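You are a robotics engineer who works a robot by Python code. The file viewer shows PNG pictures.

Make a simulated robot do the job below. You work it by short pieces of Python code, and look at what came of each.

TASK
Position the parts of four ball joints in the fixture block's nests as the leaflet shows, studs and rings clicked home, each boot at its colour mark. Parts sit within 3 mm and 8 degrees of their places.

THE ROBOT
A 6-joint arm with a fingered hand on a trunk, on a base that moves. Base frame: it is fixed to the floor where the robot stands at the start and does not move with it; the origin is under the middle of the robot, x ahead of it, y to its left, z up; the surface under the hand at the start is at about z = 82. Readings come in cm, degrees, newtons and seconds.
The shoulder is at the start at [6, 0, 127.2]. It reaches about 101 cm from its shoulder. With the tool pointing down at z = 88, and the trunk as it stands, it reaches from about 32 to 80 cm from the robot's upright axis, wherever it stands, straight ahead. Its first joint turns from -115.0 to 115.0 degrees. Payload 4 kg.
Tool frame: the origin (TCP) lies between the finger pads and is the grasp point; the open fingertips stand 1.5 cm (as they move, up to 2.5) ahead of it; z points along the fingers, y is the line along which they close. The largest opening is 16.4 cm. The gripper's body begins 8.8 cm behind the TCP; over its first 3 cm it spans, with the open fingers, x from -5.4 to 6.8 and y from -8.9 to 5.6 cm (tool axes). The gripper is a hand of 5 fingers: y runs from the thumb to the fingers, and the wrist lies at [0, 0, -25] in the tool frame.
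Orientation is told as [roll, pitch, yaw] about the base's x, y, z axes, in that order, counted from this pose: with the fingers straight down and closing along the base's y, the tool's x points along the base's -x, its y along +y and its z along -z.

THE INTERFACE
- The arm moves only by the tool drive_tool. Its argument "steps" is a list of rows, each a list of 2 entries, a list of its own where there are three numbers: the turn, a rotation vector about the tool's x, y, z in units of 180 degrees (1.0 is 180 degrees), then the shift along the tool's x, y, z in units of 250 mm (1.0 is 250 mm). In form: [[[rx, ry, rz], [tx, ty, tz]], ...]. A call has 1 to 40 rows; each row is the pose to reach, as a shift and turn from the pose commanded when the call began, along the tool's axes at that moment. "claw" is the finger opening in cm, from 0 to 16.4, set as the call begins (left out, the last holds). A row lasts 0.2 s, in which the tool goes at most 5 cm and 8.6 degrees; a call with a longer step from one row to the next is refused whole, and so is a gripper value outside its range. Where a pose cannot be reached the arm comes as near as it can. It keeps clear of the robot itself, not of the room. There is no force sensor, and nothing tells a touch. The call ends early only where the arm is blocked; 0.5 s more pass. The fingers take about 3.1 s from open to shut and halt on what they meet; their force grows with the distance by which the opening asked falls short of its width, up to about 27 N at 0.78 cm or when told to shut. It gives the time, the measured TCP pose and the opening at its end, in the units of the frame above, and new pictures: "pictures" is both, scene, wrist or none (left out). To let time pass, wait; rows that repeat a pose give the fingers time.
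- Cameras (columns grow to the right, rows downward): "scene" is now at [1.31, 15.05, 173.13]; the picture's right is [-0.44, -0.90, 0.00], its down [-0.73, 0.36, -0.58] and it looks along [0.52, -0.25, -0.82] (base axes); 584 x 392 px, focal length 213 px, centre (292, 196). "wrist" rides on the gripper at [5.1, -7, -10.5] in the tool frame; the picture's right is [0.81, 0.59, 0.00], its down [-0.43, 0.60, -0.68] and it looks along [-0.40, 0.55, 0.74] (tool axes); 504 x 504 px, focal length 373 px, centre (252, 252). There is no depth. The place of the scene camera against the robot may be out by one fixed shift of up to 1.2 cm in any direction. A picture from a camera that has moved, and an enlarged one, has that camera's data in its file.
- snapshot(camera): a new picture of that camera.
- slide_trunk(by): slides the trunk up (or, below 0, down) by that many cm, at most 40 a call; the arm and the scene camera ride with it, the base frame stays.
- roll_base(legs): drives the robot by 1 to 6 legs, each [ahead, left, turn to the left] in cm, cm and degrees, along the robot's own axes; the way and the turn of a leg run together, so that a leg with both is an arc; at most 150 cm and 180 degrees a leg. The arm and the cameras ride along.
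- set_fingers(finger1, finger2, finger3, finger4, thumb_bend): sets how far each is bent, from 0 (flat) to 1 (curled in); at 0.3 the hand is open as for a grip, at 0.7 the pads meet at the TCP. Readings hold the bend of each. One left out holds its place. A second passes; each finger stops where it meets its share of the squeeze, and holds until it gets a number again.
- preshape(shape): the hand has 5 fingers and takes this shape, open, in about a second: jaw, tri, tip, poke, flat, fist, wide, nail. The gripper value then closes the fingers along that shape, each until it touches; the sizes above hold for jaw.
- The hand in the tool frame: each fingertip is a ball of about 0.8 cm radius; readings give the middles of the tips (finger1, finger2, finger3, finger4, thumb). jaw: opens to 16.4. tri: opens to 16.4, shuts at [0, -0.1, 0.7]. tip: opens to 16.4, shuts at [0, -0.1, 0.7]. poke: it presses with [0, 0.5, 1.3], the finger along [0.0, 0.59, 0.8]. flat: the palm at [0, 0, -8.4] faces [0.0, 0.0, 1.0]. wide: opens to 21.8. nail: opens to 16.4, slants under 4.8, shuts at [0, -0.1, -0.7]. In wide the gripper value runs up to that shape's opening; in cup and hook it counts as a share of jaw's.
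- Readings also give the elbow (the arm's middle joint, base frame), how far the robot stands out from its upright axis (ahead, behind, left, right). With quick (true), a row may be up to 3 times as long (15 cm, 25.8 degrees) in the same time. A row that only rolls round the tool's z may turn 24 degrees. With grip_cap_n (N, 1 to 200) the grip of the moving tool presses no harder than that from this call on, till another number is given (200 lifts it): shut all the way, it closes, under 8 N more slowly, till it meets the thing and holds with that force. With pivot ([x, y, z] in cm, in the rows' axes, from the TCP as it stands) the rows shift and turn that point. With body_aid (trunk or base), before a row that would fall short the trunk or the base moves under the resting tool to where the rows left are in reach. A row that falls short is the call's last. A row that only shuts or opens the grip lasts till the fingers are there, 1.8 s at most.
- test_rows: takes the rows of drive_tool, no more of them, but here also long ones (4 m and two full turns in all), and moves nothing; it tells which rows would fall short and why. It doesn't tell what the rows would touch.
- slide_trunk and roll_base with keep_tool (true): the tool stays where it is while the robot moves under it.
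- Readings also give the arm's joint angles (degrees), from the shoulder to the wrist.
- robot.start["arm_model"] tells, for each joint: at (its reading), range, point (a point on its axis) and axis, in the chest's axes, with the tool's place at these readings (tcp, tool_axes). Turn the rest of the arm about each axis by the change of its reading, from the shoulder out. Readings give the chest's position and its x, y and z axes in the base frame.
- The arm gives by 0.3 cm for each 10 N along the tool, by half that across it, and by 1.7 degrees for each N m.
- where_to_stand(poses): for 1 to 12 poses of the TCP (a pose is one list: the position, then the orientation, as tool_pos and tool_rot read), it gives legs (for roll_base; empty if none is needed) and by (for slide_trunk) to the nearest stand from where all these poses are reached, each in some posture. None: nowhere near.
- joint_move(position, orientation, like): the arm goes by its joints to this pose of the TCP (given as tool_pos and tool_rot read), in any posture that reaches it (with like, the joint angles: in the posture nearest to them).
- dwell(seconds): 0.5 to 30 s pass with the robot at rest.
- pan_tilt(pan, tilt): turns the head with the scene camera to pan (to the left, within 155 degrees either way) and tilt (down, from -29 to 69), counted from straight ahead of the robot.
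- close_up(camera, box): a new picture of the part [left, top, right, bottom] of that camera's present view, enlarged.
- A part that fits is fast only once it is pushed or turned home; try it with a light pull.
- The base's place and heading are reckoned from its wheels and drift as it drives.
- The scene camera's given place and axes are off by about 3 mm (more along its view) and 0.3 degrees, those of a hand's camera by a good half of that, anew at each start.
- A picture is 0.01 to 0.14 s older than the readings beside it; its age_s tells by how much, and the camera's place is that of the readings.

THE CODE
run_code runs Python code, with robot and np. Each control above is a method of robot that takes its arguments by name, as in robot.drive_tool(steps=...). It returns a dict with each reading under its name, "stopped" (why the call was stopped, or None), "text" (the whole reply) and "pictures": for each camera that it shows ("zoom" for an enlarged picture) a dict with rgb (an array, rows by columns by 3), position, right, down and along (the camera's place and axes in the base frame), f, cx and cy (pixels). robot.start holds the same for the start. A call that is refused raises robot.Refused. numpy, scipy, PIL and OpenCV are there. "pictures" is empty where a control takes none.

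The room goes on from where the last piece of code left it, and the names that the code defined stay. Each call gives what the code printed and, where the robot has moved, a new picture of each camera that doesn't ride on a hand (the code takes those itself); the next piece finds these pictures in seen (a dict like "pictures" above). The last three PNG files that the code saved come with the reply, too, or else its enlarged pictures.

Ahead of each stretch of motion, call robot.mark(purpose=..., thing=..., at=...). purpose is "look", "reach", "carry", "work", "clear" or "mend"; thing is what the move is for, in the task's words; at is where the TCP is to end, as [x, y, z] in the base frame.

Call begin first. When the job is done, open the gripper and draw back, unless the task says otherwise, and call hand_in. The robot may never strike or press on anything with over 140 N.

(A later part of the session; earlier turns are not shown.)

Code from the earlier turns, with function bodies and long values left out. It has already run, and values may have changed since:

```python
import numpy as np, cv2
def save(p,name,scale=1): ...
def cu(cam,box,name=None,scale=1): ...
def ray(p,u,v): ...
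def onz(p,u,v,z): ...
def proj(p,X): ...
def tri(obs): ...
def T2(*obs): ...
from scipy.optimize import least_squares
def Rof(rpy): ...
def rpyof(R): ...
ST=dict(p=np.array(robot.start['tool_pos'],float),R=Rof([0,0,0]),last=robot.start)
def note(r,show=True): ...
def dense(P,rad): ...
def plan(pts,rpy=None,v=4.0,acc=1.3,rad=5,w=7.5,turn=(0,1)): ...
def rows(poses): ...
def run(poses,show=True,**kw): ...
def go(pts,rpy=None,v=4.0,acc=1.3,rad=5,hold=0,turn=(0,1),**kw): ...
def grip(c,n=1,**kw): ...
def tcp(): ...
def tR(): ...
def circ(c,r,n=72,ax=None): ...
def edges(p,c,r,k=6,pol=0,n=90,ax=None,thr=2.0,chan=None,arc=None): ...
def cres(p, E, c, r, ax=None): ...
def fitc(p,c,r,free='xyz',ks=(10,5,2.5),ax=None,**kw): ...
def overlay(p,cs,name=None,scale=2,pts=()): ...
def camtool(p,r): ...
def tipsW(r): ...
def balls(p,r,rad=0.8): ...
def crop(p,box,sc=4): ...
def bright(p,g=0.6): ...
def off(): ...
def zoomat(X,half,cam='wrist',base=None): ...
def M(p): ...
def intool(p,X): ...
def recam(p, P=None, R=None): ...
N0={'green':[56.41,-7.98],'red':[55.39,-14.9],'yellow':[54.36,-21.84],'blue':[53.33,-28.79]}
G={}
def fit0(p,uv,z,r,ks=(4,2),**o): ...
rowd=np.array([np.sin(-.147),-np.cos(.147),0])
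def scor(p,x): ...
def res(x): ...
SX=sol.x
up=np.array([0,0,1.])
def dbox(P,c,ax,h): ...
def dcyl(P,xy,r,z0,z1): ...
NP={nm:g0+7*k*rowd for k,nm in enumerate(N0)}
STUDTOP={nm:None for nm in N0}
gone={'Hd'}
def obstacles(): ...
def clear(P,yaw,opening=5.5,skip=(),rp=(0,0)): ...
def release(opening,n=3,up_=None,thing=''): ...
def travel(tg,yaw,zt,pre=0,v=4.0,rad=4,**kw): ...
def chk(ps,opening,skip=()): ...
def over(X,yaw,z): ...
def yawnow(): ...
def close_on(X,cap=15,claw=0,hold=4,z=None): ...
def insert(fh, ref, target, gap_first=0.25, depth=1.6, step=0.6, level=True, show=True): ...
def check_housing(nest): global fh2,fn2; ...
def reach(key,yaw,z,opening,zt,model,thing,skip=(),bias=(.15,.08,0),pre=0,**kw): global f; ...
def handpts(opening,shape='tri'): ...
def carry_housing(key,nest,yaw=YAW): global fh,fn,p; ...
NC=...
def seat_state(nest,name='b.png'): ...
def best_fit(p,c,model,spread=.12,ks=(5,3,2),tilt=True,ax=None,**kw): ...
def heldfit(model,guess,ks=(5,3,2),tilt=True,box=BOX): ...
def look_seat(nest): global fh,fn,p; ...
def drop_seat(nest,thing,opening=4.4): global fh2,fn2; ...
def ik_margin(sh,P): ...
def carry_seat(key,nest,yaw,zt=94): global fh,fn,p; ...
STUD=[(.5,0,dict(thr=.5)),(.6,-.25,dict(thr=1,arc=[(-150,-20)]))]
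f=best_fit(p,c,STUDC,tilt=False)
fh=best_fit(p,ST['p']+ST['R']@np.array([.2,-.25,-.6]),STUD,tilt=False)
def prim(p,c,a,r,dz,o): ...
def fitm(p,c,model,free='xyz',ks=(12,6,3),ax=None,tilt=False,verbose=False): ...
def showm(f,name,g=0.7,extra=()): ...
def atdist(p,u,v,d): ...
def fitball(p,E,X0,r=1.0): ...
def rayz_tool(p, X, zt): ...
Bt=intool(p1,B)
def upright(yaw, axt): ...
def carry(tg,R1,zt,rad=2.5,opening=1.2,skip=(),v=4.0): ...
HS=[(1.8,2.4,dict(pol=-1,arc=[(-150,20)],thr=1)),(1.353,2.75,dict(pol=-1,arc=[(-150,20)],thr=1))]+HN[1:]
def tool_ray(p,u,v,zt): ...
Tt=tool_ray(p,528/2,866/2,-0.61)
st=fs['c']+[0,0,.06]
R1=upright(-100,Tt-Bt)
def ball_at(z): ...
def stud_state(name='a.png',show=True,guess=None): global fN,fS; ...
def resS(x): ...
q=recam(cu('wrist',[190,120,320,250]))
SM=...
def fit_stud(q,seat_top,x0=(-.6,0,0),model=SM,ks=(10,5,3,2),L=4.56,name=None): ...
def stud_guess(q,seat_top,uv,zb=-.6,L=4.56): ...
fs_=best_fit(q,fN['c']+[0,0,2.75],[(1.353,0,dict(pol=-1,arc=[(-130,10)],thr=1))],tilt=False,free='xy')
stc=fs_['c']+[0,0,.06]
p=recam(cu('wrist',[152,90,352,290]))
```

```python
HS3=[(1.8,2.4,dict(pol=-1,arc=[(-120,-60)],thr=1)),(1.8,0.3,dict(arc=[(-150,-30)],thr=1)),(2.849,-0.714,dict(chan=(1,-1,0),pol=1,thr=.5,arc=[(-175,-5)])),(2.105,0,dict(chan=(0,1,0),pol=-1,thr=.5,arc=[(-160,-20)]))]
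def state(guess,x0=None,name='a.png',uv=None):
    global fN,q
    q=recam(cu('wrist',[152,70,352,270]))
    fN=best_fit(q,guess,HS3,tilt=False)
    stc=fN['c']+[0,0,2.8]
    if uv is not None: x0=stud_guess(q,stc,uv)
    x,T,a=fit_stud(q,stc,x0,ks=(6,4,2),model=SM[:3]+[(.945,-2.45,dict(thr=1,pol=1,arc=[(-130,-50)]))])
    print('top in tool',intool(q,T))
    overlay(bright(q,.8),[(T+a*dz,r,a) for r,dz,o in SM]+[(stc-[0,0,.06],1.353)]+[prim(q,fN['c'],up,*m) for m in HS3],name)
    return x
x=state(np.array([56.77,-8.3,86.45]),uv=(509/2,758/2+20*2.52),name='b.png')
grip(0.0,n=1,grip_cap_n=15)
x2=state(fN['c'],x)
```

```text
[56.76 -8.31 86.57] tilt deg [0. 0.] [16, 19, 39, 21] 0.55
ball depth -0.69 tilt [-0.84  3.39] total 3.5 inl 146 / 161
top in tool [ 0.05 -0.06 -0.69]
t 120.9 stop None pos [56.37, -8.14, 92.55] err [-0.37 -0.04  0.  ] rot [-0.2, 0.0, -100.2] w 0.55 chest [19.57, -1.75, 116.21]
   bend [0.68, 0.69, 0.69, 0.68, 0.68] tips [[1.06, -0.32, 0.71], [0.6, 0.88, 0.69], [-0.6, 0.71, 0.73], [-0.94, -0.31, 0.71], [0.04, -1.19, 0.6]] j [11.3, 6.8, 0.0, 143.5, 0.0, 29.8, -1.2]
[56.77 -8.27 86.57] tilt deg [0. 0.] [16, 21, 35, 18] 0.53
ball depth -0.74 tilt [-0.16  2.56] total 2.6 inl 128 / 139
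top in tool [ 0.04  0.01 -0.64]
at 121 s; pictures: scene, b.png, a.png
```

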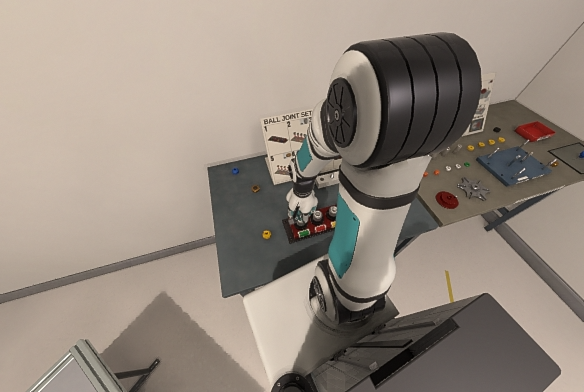

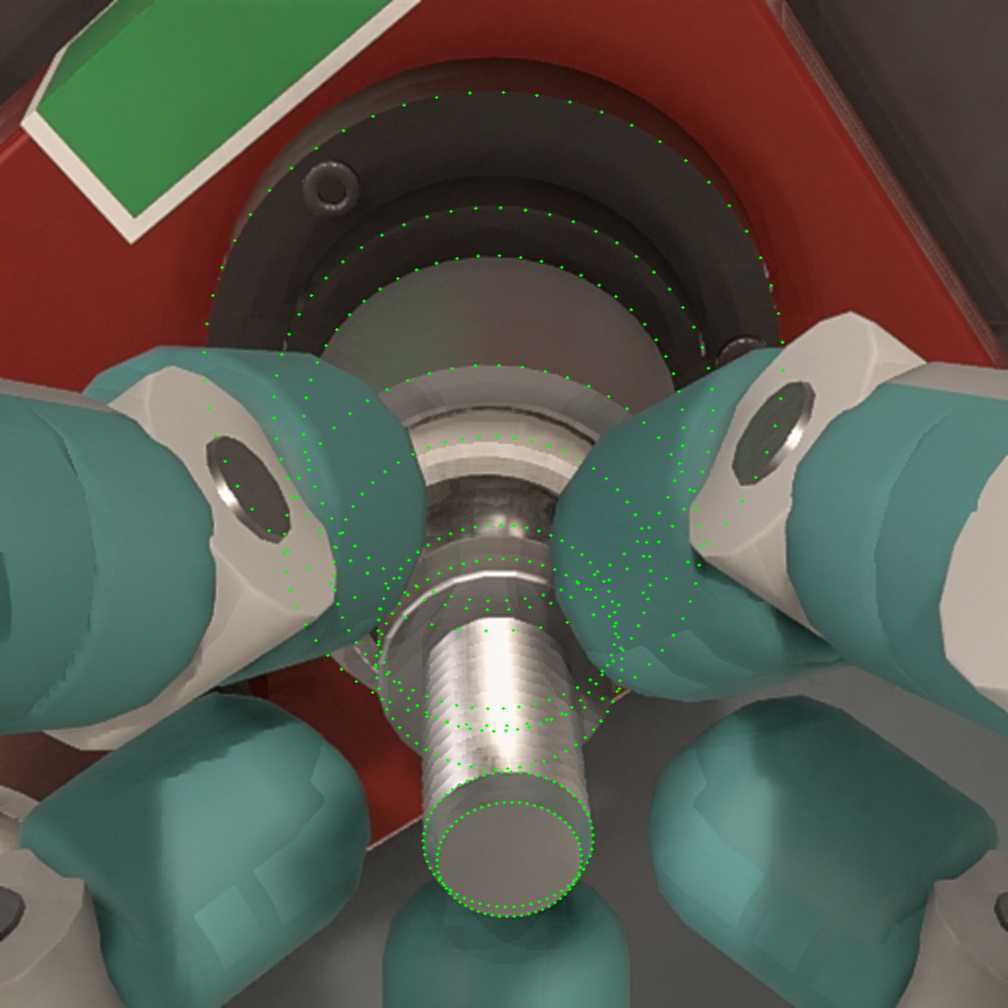

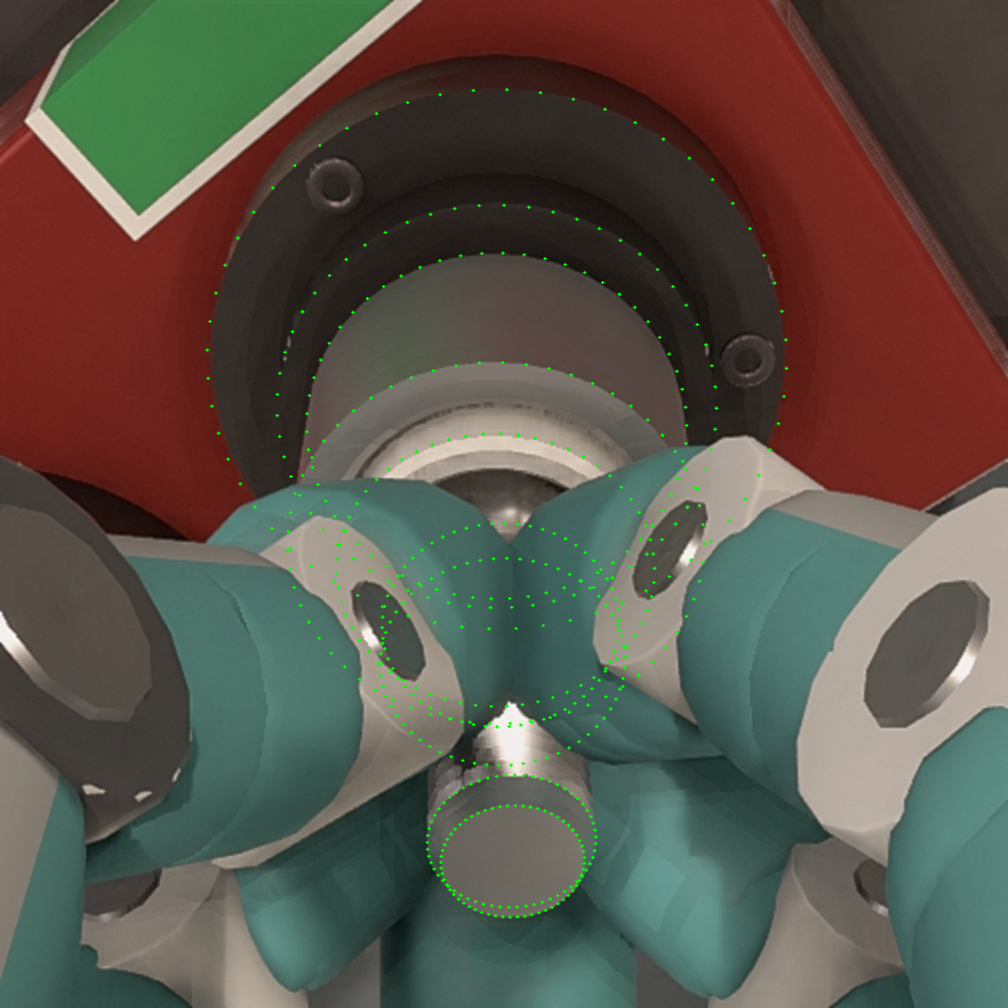

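```python
q0=q
a=ST['p'].copy()
run([(a+d,ST['R']) for d in np.array([[.06,-.16,0],[.12,-.33,0],[.12,-.33,0]])])
x3=state(fN['c'],(-.7,0,0),name='b.png')
robot.mark(purpose='work',thing='light pull on the first stud',at=list(map(float,ST['p']+[0,0,.4])))
a=ST['p'].copy()
run([(a+[0,0,z],ST['R']) for z in (.2,.4)])
x4=state(fN['c'],(-.3,0,0),name='a.png')
```

```text
t 121.8 stop None pos [56.42, -8.27, 92.65] err [-0.44  0.16  0.1 ] rot [0.1, 0.0, -100.0] w 0.54 chest [19.58, -1.93, 116.26]
   bend [0.68, 0.69, 0.69, 0.69, 0.68] tips [[1.06, -0.32, 0.71], [0.6, 0.88, 0.69], [-0.6, 0.71, 0.73], [-0.94, -0.31, 0.71], [0.04, -1.11, 0.67]] j [11.9, 6.9, 0.0, 143.3, 0.1, 29.7, -1.9]
[56.61 -8.23 87.15] tilt deg [0. 0.] [16, 25, 24, 11] 0.46
ball depth -0.48 tilt [-2.28  0.91] total 2.5 inl 72 / 105
top in tool [ 0.19 -0.48 -1.48]
t 122.4 stop None pos [56.55, -8.33, 92.94] err [-0.31  0.1  -0.01] rot [0.2, 0.0, -100.1] w 0.54 chest [19.6, -1.96, 116.26]
   bend [0.68, 0.69, 0.69, 0.69, 0.68] tips [[1.06, -0.32, 0.71], [0.6, 0.88, 0.69], [-0.6, 0.71, 0.73], [-0.98, -0.43, 0.68], [0.04, -1.11, 0.67]] j [11.8, 6.3, 0.0, 143.3, 0.1, 30.2, -1.8]
[56.74 -8.37 86.47] tilt deg [0. 0.] [0, 2, 40, 31] 0.31
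ball depth 0.46 tilt [-5.    5.86] total 7.7 inl 95 / 121
top in tool [ 0.43 -0.6  -1.31]
at 122 s; pictures: scene, b.png, a.png
```

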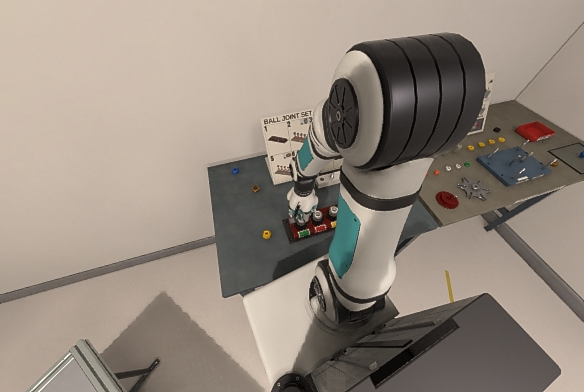

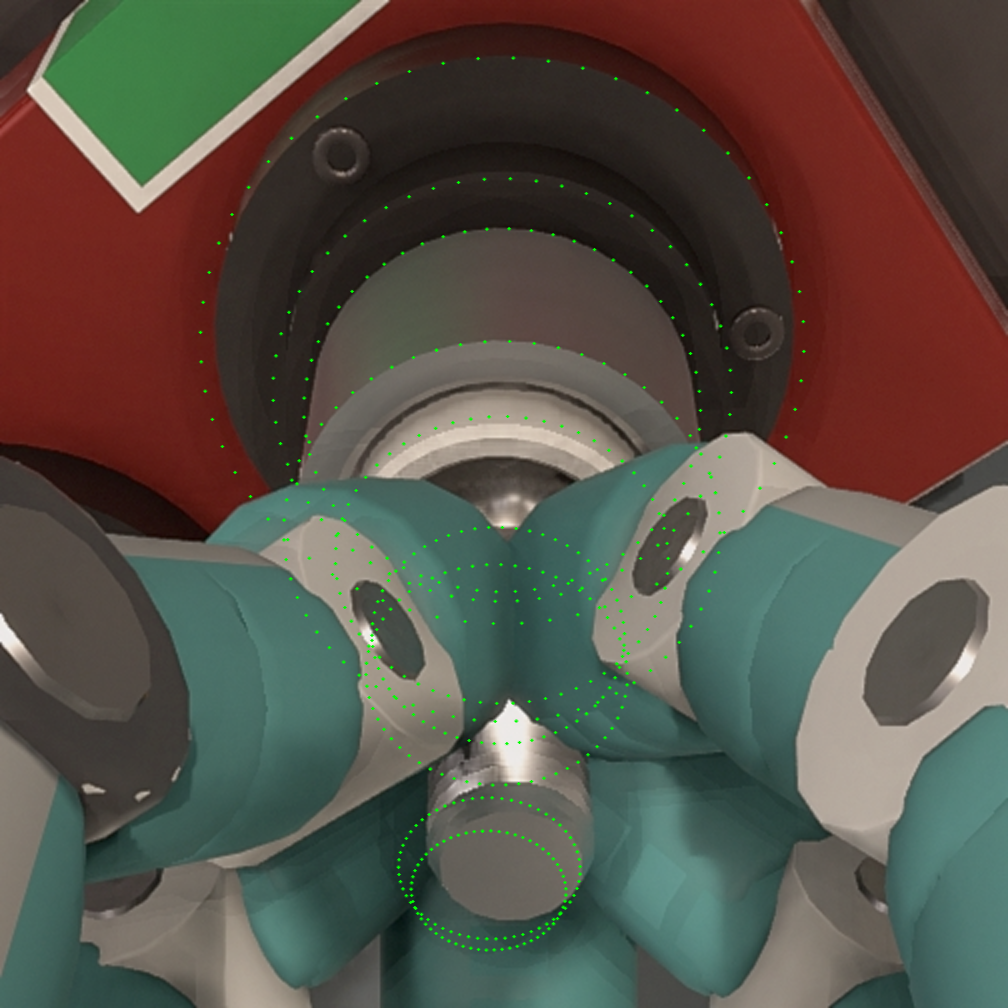

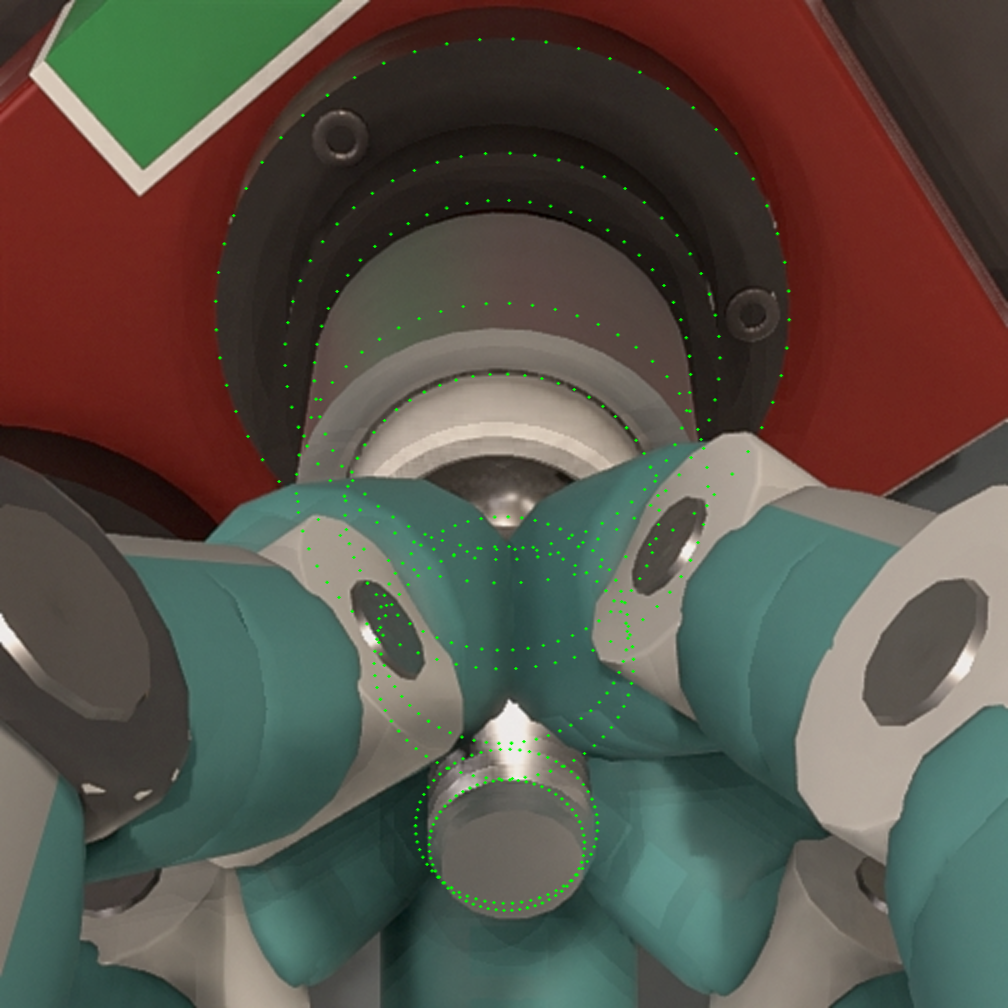

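```python
robot.mark(purpose='work',thing='set the first stud and its seat down again',at=[56.8,-8.3,92.3])
a=ST['p'].copy()
run([(a+d,ST['R']) for d in np.array([[-.03,.08,-.3],[-.05,.13,-.55],[-.05,.13,-.7]])])
release(5.0,thing='first stud')
q=recam(cu('wrist',[162,90,342,270]));save(bright(q,.8),'a.png',2)
q2=recam(cu('wrist',[202,140,302,240]));save(bright(q2,.8),'b.png',2)
```

```text
t 123.2 stop None pos [56.41, -8.12, 92.64] err [-0.4   0.18  0.39] rot [0.2, -0.1, -100.1] w 0.55 chest [19.55, -1.95, 116.29]
   bend [0.68, 0.69, 0.69, 0.69, 0.68] tips [[1.06, -0.32, 0.71], [0.55, 0.86, 0.73], [-0.5, 0.79, 0.74], [-0.98, -0.43, 0.68], [0.04, -1.11, 0.67]] j [11.6, 7.0, 0.0, 143.4, -0.1, 29.3, -1.4]
at 125 s; pictures: scene, a.png, b.png
```

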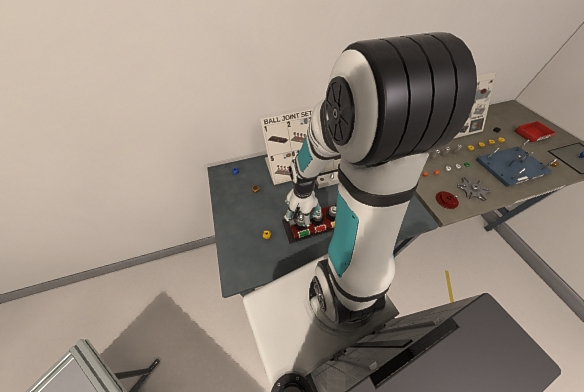

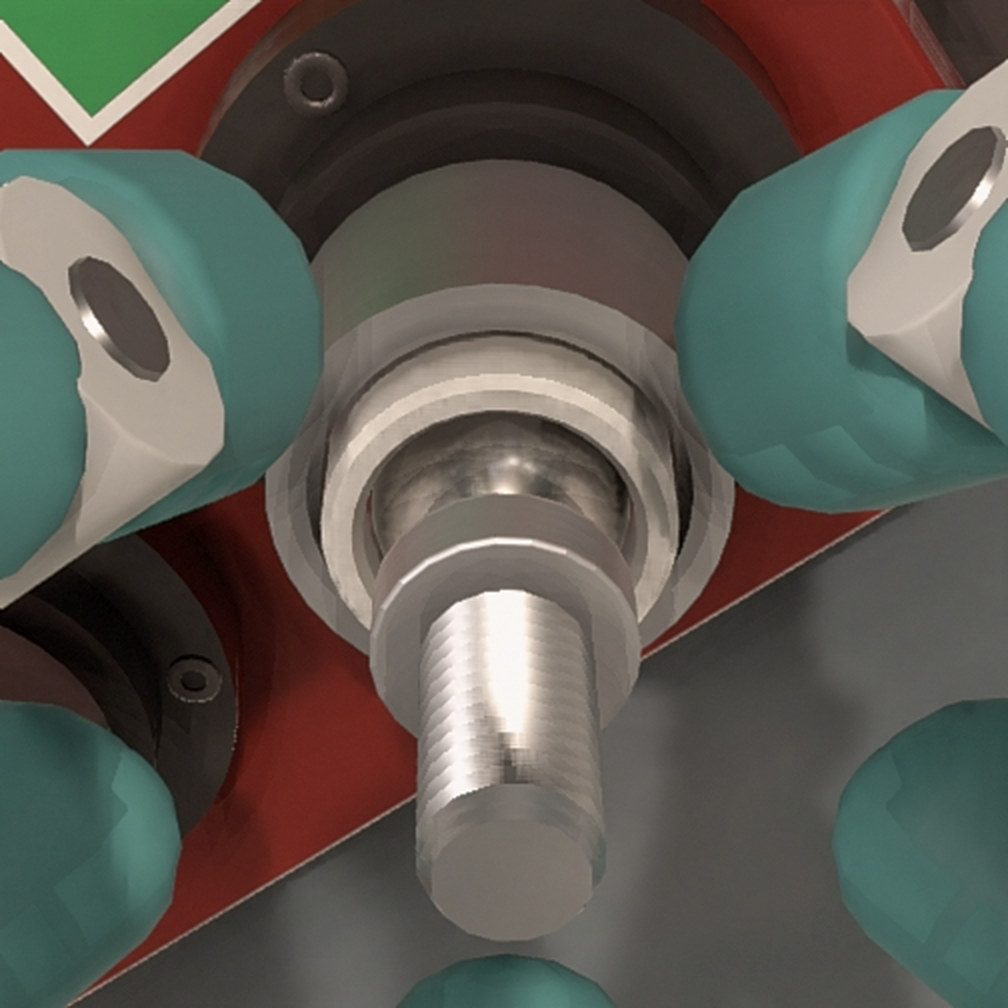

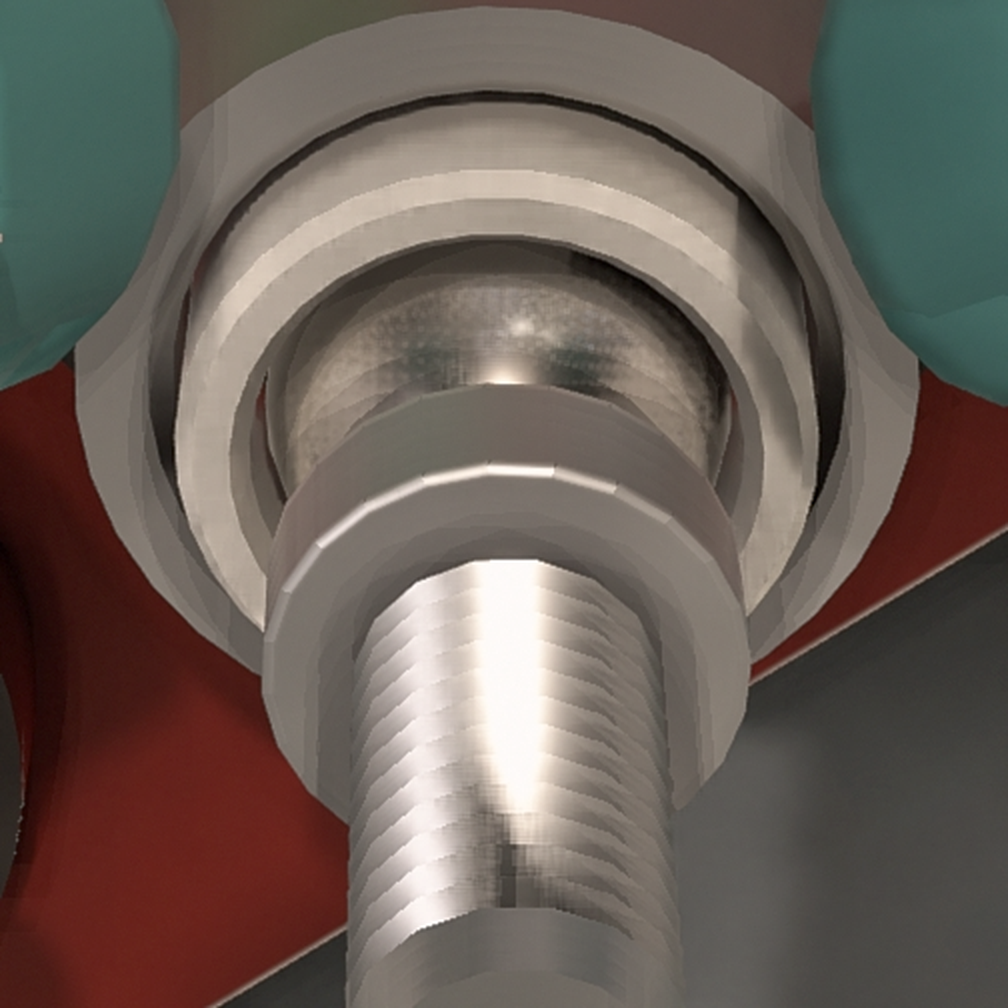

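```python
GREENPICS=(q,q2)
fh_=best_fit(q,np.array([56.77,-8.3,88.9]),[(1.8,0,dict(arc=[(-125,-55),(-10,45),(135,190)],thr=1))],tilt=False)
fh_=fitm(q,fh_['c'],[(1.8,0,dict(arc=[(-125,-55),(-10,45),(135,190)],thr=1)),(1.8,-2.1,dict(arc=[(-130,-50)],thr=1))],ks=(4,2),tilt=True,verbose=True)
fs_=best_fit(q,fh_['c']+[0,0,.35],[(1.353,0,dict(pol=-1,arc=[(-210,30)],thr=1))],tilt=True)
print('seat-housing',fs_['c']-fh_['c'])
stc=fs_['c']+[0,0,.06]
x,T,a=fit_stud(q,stc,stud_guess(q,stc,(512/2,880/2),zb=-.55),ks=(6,4,2),model=SM[:3]+[(.975,-2.45,dict(thr=1,arc=[(-10,50),(130,190)]))],name='a.png')
```

```text
[56.77 -8.35 88.83] tilt deg [0. 0.] [43] 0.25
[56.76 -8.34 88.85] tilt deg [ 0.2  -0.21] [42, 20] 0.17
[56.79 -8.37 89.23] tilt deg [ 0.71 -0.68] [54] 0.25
seat-housing [ 0.03 -0.03  0.39]
ball depth -0.64 tilt [0.29 1.11] total 1.1 inl 161 / 183
at 125 s; pictures: a.png
```

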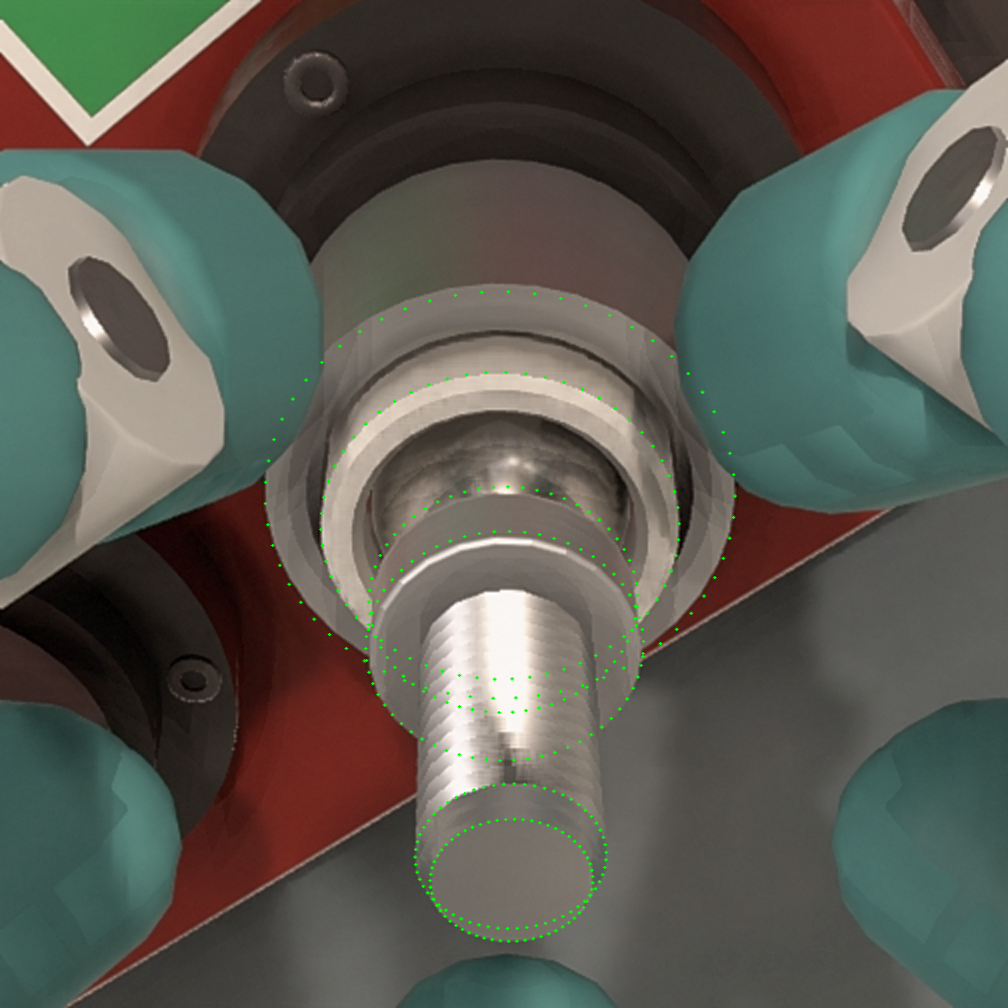

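```python
SHAPE='jaw'
def handpts(opening):
    pts=[]
    def fin(a,path,rad):
        e=np.array([np.cos(np.radians(a)),np.sin(np.radians(a)),0])
        for (r0,z0),(r1,z1) in zip(path[:-1],path[1:]):
            for t in np.linspace(0,1,5): pts.append(np.r_[e*(r0+t*(r1-r0))+[0,0,z0+t*(z1-z0)],rad])
    rt=opening/2+.8
    for a in ((-90,54,126) if SHAPE=='tri' else (-90,54,126,-18,198)): fin(a,[(4.6,-10),(max(5.2,rt+2.2),-4.7),(rt+1.4,-1.3),(rt,.6)],1.0)
    if SHAPE=='tri':
        for a in (-18,198): fin(a,[(4.6,-10),(11.9,-1.1),(10.6,-.1),(9.2,.5),(8,-5)],1.0)
    pts.append([0,0,-12,6]);pts.append([5.1,-7,-11.5,2.2]);pts.append([0,0,-20,6])
    return np.array(pts)
STUDTOP['green']=93.2; GC=np.array([.03,0,0])
NC['green']=np.array([56.76,-8.32,86.45])
for k,nm in enumerate(N0): NC[nm]=NC['green']+7*k*rowd+[0,.04*k,0]; NP[nm]=NC[nm].copy()
def to_stud(k,skip,yaw=-100,claw=3.0,opening=5.0):
    global f
    key=f'T{k}'; tg=over(G[key],yaw,90.0)
    robot.mark(purpose='reach',thing=f'stud {k+1}',at=[float(tg[0]),float(tg[1]),86.85])
    ps=travel(tg,yaw,96.5,rad=2.5)
    c,t=chk(ps,opening,skip=skip); assert c>.3 and 'every' in t
    a=ST['p']
    run(ps,claw=claw)
    p=recam(cu('wrist',[202,115,302,215])); f=best_fit(p,G[key],STUD,tilt=False,spread=.2,ks=(8,4,2)); print('moved',f['c']-G[key]); showm(f,'a.png',extra=[(f['c']-[0,0,2.45],.96)])
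to_stud(1,['nest green','stud green'],claw=3.6)
```

```text
clearance (1.61, 'T2 row 12/13') | every row is in reach
t 128.4 stop None pos [71.92, -33.12, 90.1] err [-0.25 -0.07  0.1 ] rot [0.3, -0.1, -100.1] w 3.57 chest [19.64, -1.95, 116.18]
   bend [0.61, 0.61, 0.61, 0.61, 0.61] tips [[2.41, -0.85, 0.54], [1.47, 2.08, 0.68], [-1.61, 2.08, 0.64], [-2.46, -0.78, 0.69], [-0.03, -2.6, 0.76]] j [33.9, 38.1, 0.0, 98.1, 0.1, 43.5, -23.9]
[ 72.26 -32.97  87.41] tilt deg [0. 0.] [81, 12] 0.45
moved [0.09 0.05 0.07]
at 128 s; pictures: scene, a.png
```

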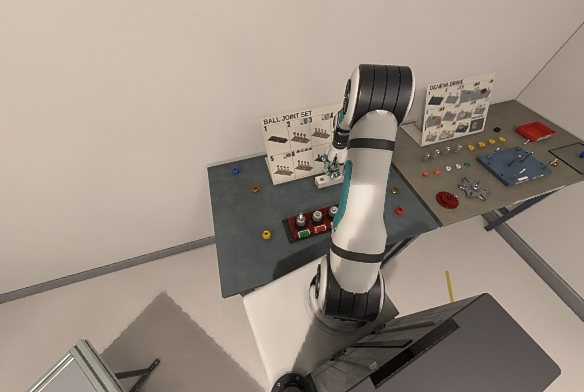

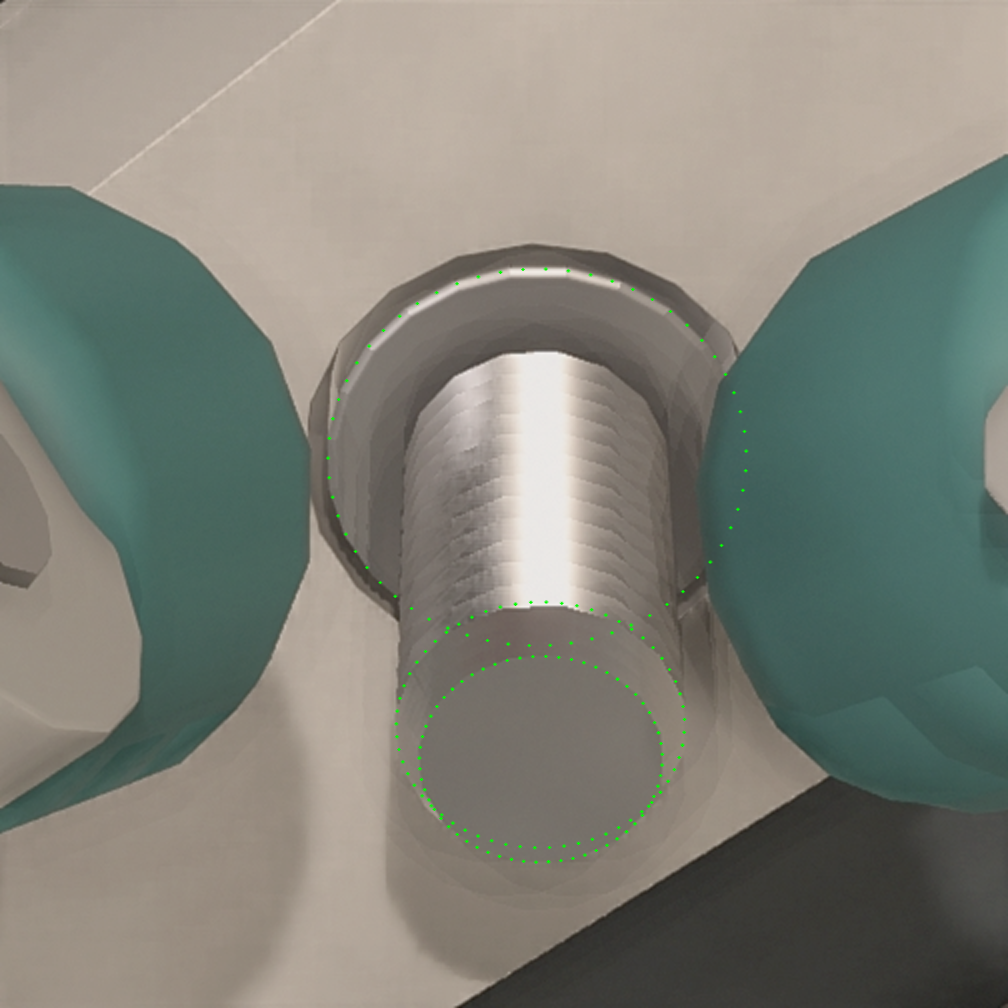

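```python
STUDC=[(.5,0,dict(thr=.5)),(.595,-.22,dict(thr=1,arc=[(-150,-30)])),(.96,-2.45,dict(thr=1,pol=-1,arc=[(-125,-55)]))]
def grab_stud(k,cap=20):
    global f,fh,Tt,Bt
    c=f['c']
    go([over(c,yawnow(),c[2]-.55)],v=1.6,acc=.8,claw=2.6,show=False)
    p=recam(cu('wrist',[202,165,302,265])); f=best_fit(p,c,STUDC,tilt=False); print('in tool',intool(p,f['c']),'width',ST['last']['width']); showm(f,'b.png')
    assert np.linalg.norm(intool(p,f['c'])[:2])<.5 and f['n'][0]>40
    close_on(f['c'],cap=cap,claw=0,hold=5,z=f['c'][2]-.62); gone.add(f'T{k}')
    print(ST['last']['bend'],ST['last']['fingertips'],ST['last']['width'])
    fh=heldfit(STUD,[*GC[:2],-.62],box=[202,185,302,285],tilt=False); showm(fh,'a.png')
    Tt=rayz_tool(fh['p'],fh['c'],-.62); print('top',Tt)
grab_stud(1)
```

```text
[ 72.26 -32.93  87.41] tilt deg [0. 0.] [87, 28, 9] 0.43
in tool [ 0.07 -0.   -0.54] width 2.58
[0.68, 0.69, 0.7, 0.7, 0.68] [[1.08, -0.41, 0.56], [0.58, 0.9, 0.58], [-0.5, 0.8, 0.63], [-0.89, -0.41, 0.59], [0.01, -1.25, 0.6]] 0.83
[ 72.49 -33.09  87.24] tilt deg [0. 0.] [60, 11] 0.55
held in tool [-0.1   0.25 -0.45] width 0.83
top [-0.01  0.13 -0.62]
at 131 s; pictures: scene, b.png, a.png
```

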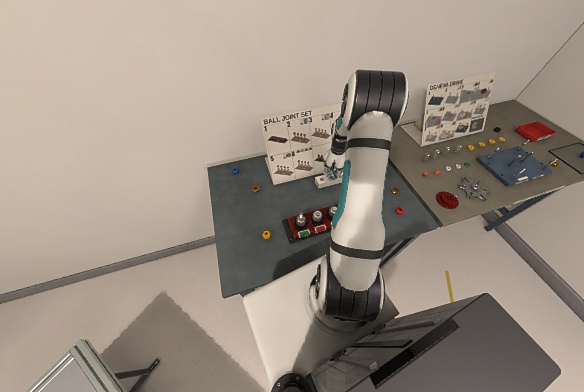

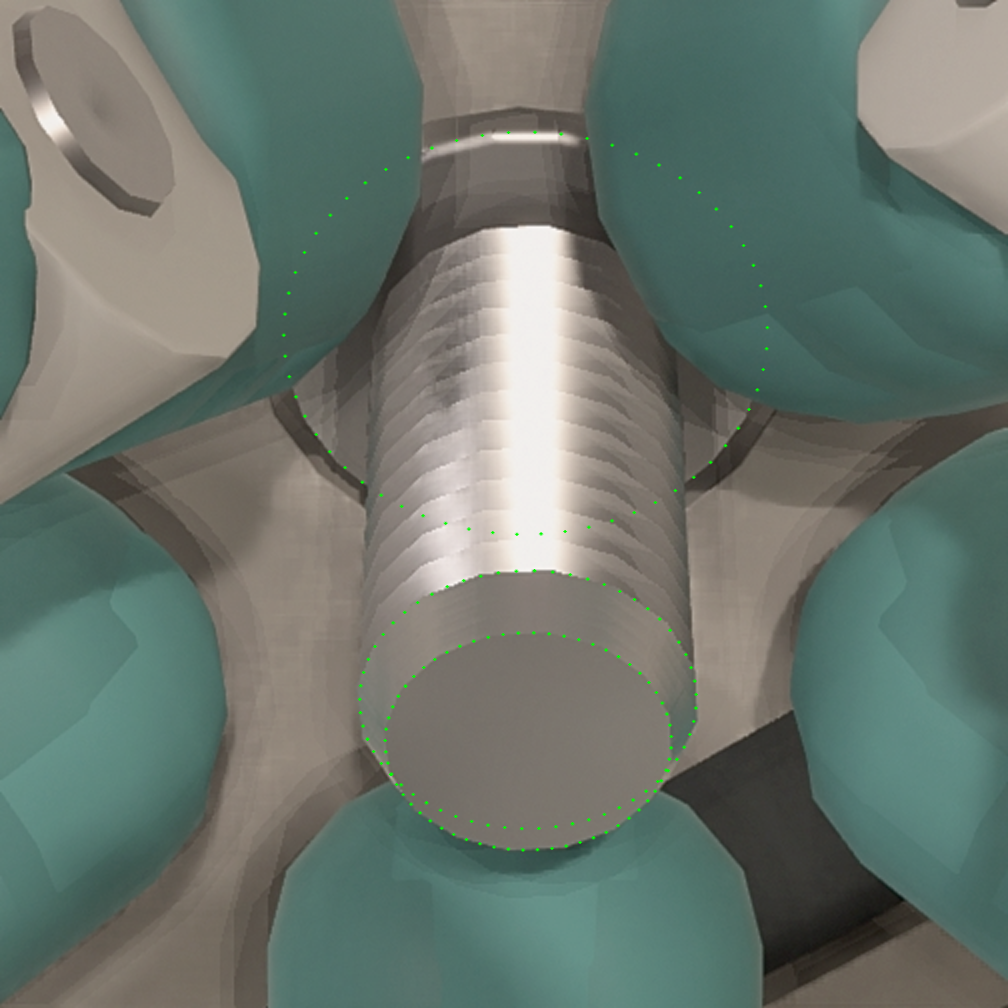

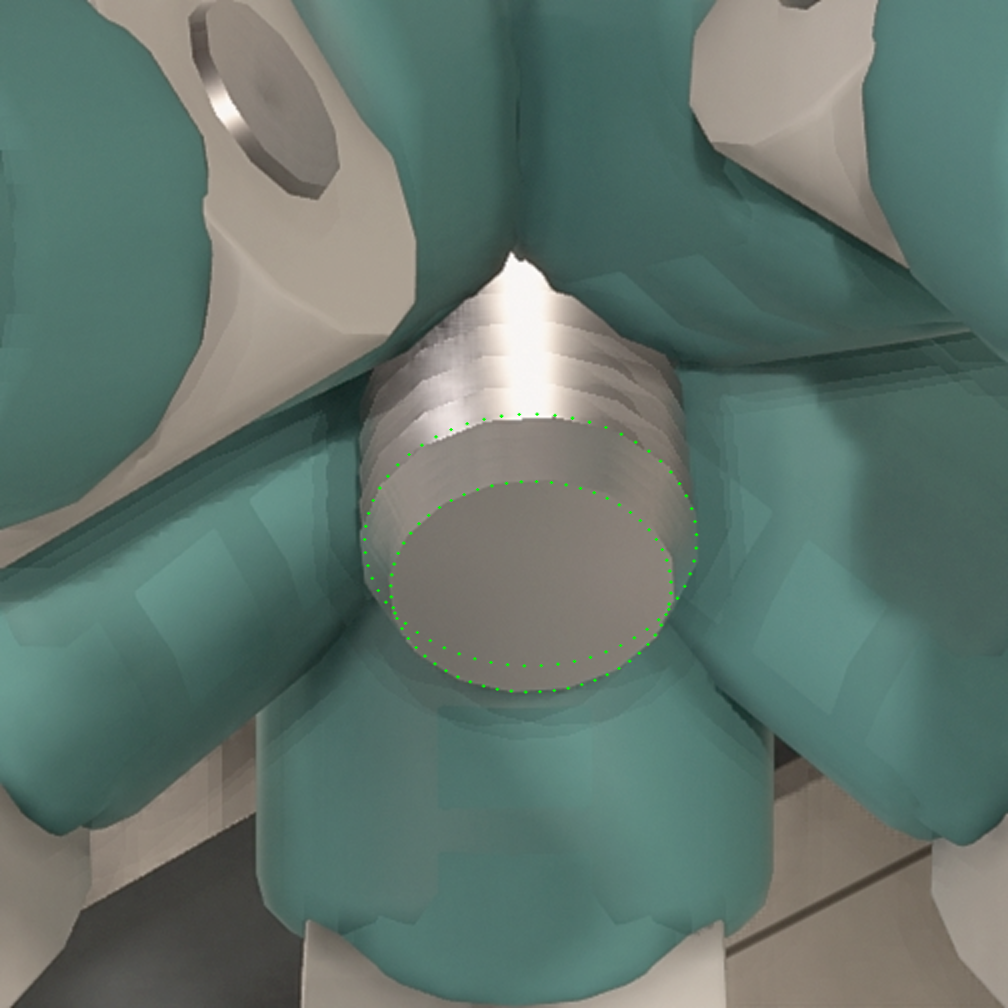

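```python
def carry_stud(nest,yaw=-100):
    global Bt,fN,q
    Bt=np.array([.03,.02,3.94]); R1=Rof([0,0,yaw])
    tg=NC[nest]+[0,0,2.8+1.0+1.0]-R1@Bt
    robot.mark(purpose='carry',thing=f'stud into the seat at the {nest} mark',at=list(map(float,tg-[0,0,2.6])))
    a=ST['p']
    ps=plan([[a[0],a[1],96.8],[tg[0],tg[1],96.8],tg],rpyof(R1),v=4,acc=.8,rad=3,turn=(.3,.85))
    c,t=chk(ps,1.2,skip=['rack']); assert c>.3 and 'every' in t
    run(ps)
    q=recam(cu('wrist',[152,55,352,255]))
    fN=best_fit(q,NC[nest],HS,tilt=False,ks=(6,3,2))
    Bw=ST['p']+ST['R']@Bt;Tw=ST['p']+ST['R']@Tt
    showm(fN,'a.png',extra=[prim(q,Bw,up,1.0,0,dict(sphere=1)),(Tw,.5)]);print('seat top - ball',fN['c']+[0,0,2.8]-Bw)
    global qb
    qb=recam(cu('wrist',[217,130,287,200])); overlay(bright(qb,.8),[prim(qb,Bw,up,1.0,0,dict(sphere=1))],'b.png')
    global qt
    qt=recam(cu('wrist',[217,205,287,275])); overlay(bright(qt,.8),[(Tw,.5)],'c.png')
carry_stud('red')
```

```text
clearance (1.54, 'T2 row 0/13') | every row is in reach
t 134.8 stop None pos [55.42, -15.12, 95.29] err [-0.29  0.11  0.1 ] rot [0.4, -0.1, -100.1] w 0.8 chest [19.57, -1.86, 116.16]
   bend [0.68, 0.7, 0.7, 0.7, 0.67] tips [[1.09, -0.35, 0.73], [0.58, 0.82, 0.58], [-0.56, 0.69, 0.6], [-0.89, -0.41, 0.59], [0.01, -1.25, 0.6]] j [24.0, 3.7, 0.0, 141.4, 0.0, 34.7, -13.9]
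[ 55.72 -15.24  86.37] tilt deg [0. 0.] [14, 19, 44, 27] 0.42
seat top - ball [-0.01 -0.04 -2.08]
at 135 s; pictures: scene, a.png, b.png, c.png
```

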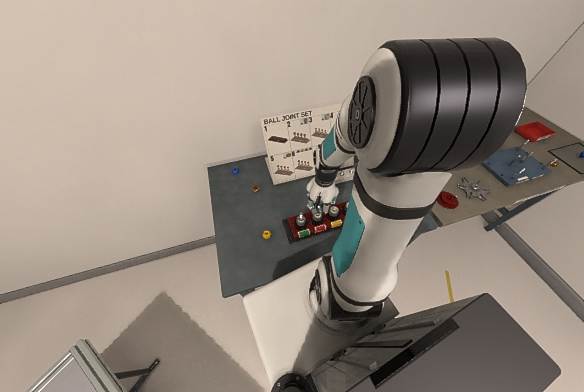

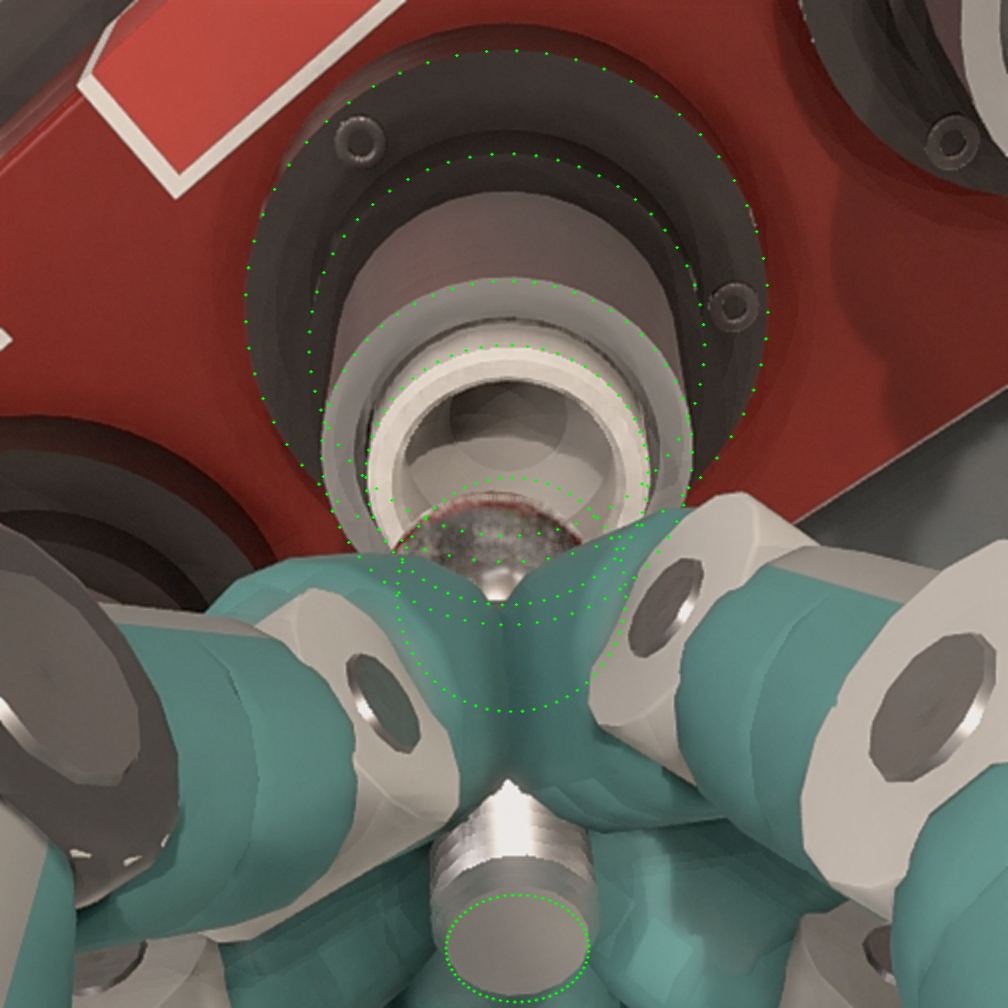

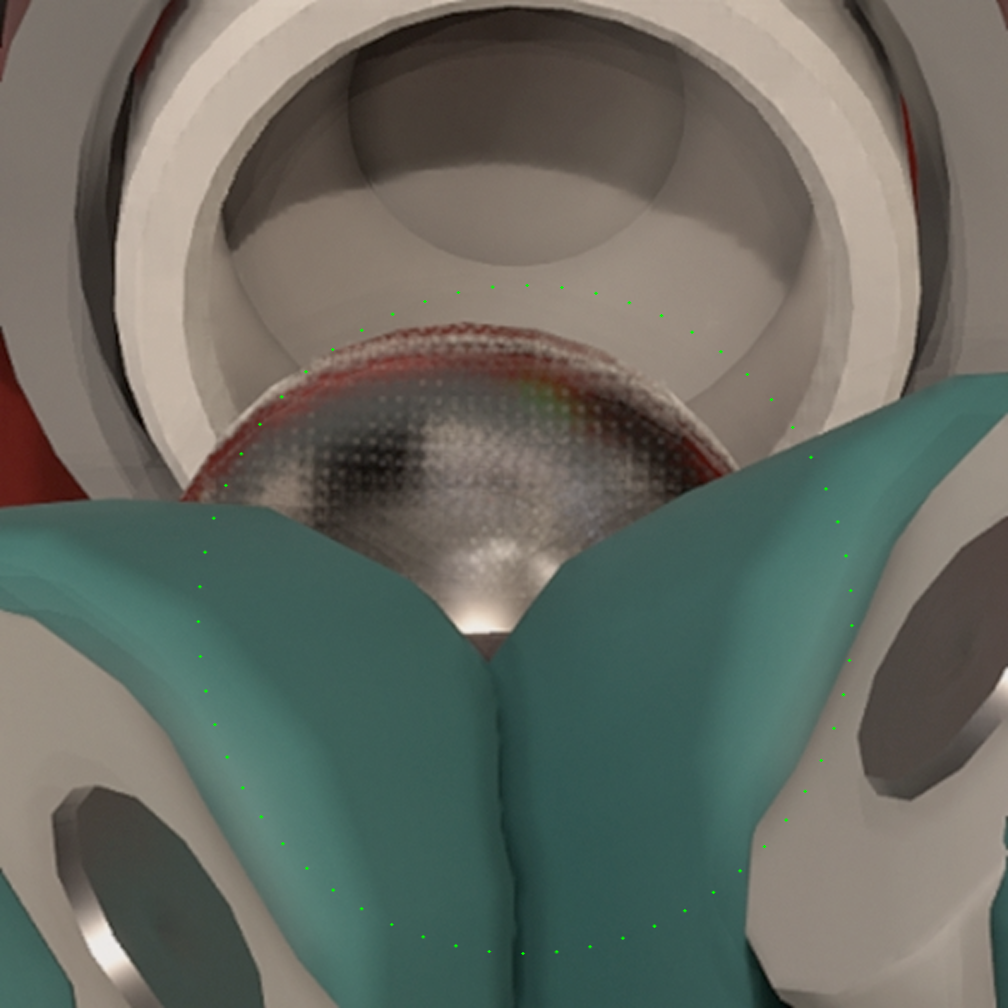

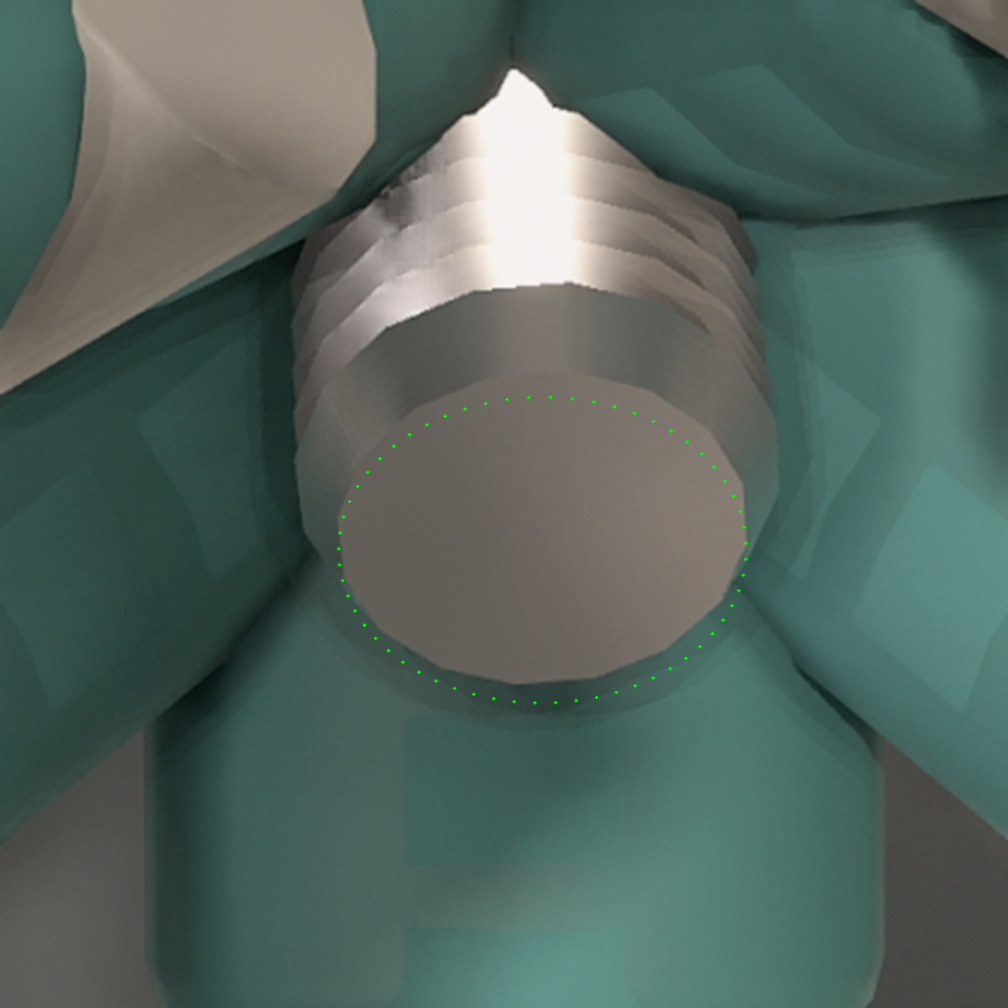

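```python
def ball_from(E,zt=3.94):
    def X(x): return ST['p']+ST['R']@np.r_[x,zt]
    s=least_squares(lambda x:cres(qb,np.array(E)/2,*prim(qb,X(x),up,1.0,0,dict(sphere=1))),[0.,0.],jac='3-point');print('ball res',np.round(s.fun,1));return np.r_[s.x,zt]
Bt=ball_from([(185,497),(220,438),(275,385),(345,345),(410,327),(470,323),(540,333),(600,353),(660,390),(700,425),(738,470)])
Tt=tool_ray(qt,541/2,527/2,-.62); print(Bt,Tt,np.degrees((Tt-Bt)[:2]/4.56))
def press_stud(nest,zend=-1.25,yaw=-100):
    global st,R1
    st=fN['c']+[0,0,2.8]; R1=upright(yaw,Tt-Bt) if np.linalg.norm((Tt-Bt)[:2])>.05 else Rof([0,0,yaw])
    run([ball_at(z) for z in (1.5,.9,.4,0.)],show=False)
    robot.mark(purpose='work',thing=f'press the stud home at the {nest} mark',at=list(map(float,ball_at(zend)[0])))
    run([ball_at(z) for z in (-.35,-.7,-1.0,zend)])
    return pressed()
def pressed(name='a.png',dz=-.6):
    global q,fP
    q=recam(cu('wrist',[152,70,352,270]))
    fl=fitm(q,st-[0,0,2.8-dz],[HS3[2]],ks=(20,10,5,3))
    fP=best_fit(q,fl['c'],HS3,tilt=False,spread=.06,ks=(4,3,2))
    ft=best_fit(q,ST['p']+ST['R']@Tt,STUD,tilt=False,ks=(4,3,2))
    Bw=ST['p']+ST['R']@Bt
    print('ball (if unslipped) - seat top',Bw-fP['c']-[0,0,2.8],'arm gives',fP['c']-(st-[0,0,2.8]),'top in tool',intool(q,ft['c']),rayz_tool(q,ft['c'],-.62))
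    showm(fP,name,extra=[prim(q,Bw,up,1.0,0,dict(sphere=1)),(ST['p']+ST['R']@Tt,.5)])
press_stud('red')
```

```text
ball res [ 1.9 -0.2 -0.7 -1.  -0.6 -0.1  0.6  0.3  0.7  0.4 -0.6]
[-0.19  0.02  3.94] [ 0.04  0.05 -0.62] [2.87 0.46]
t 137.2 stop None pos [55.49, -15.29, 92.55] err [-0.18 -0.05  0.68] rot [0.4, 2.4, -100.0] w 0.81 chest [19.57, -1.85, 116.27]
   bend [0.68, 0.7, 0.7, 0.7, 0.67] tips [[1.09, -0.61, 0.62], [0.59, 0.66, 0.63], [-0.56, 0.69, 0.6], [-0.89, -0.41, 0.59], [0.01, -1.25, 0.6]] j [25.9, 9.0, 0.0, 141.0, 4.9, 30.4, -20.1]
[ 55.6  -15.16  85.79] tilt deg [0. 0.] [15, 16, 39, 29] 0.5
[ 55.8 -15.3  92.4] tilt deg [0. 0.] [89, 12] 0.44
ball (if unslipped) - seat top [ 0.12 -0.08 -0.66] arm gives [-0.12  0.08 -0.59] top in tool [-0.01  0.14 -0.53] [ 0.03  0.08 -0.62]
at 137 s; pictures: scene, a.png
```

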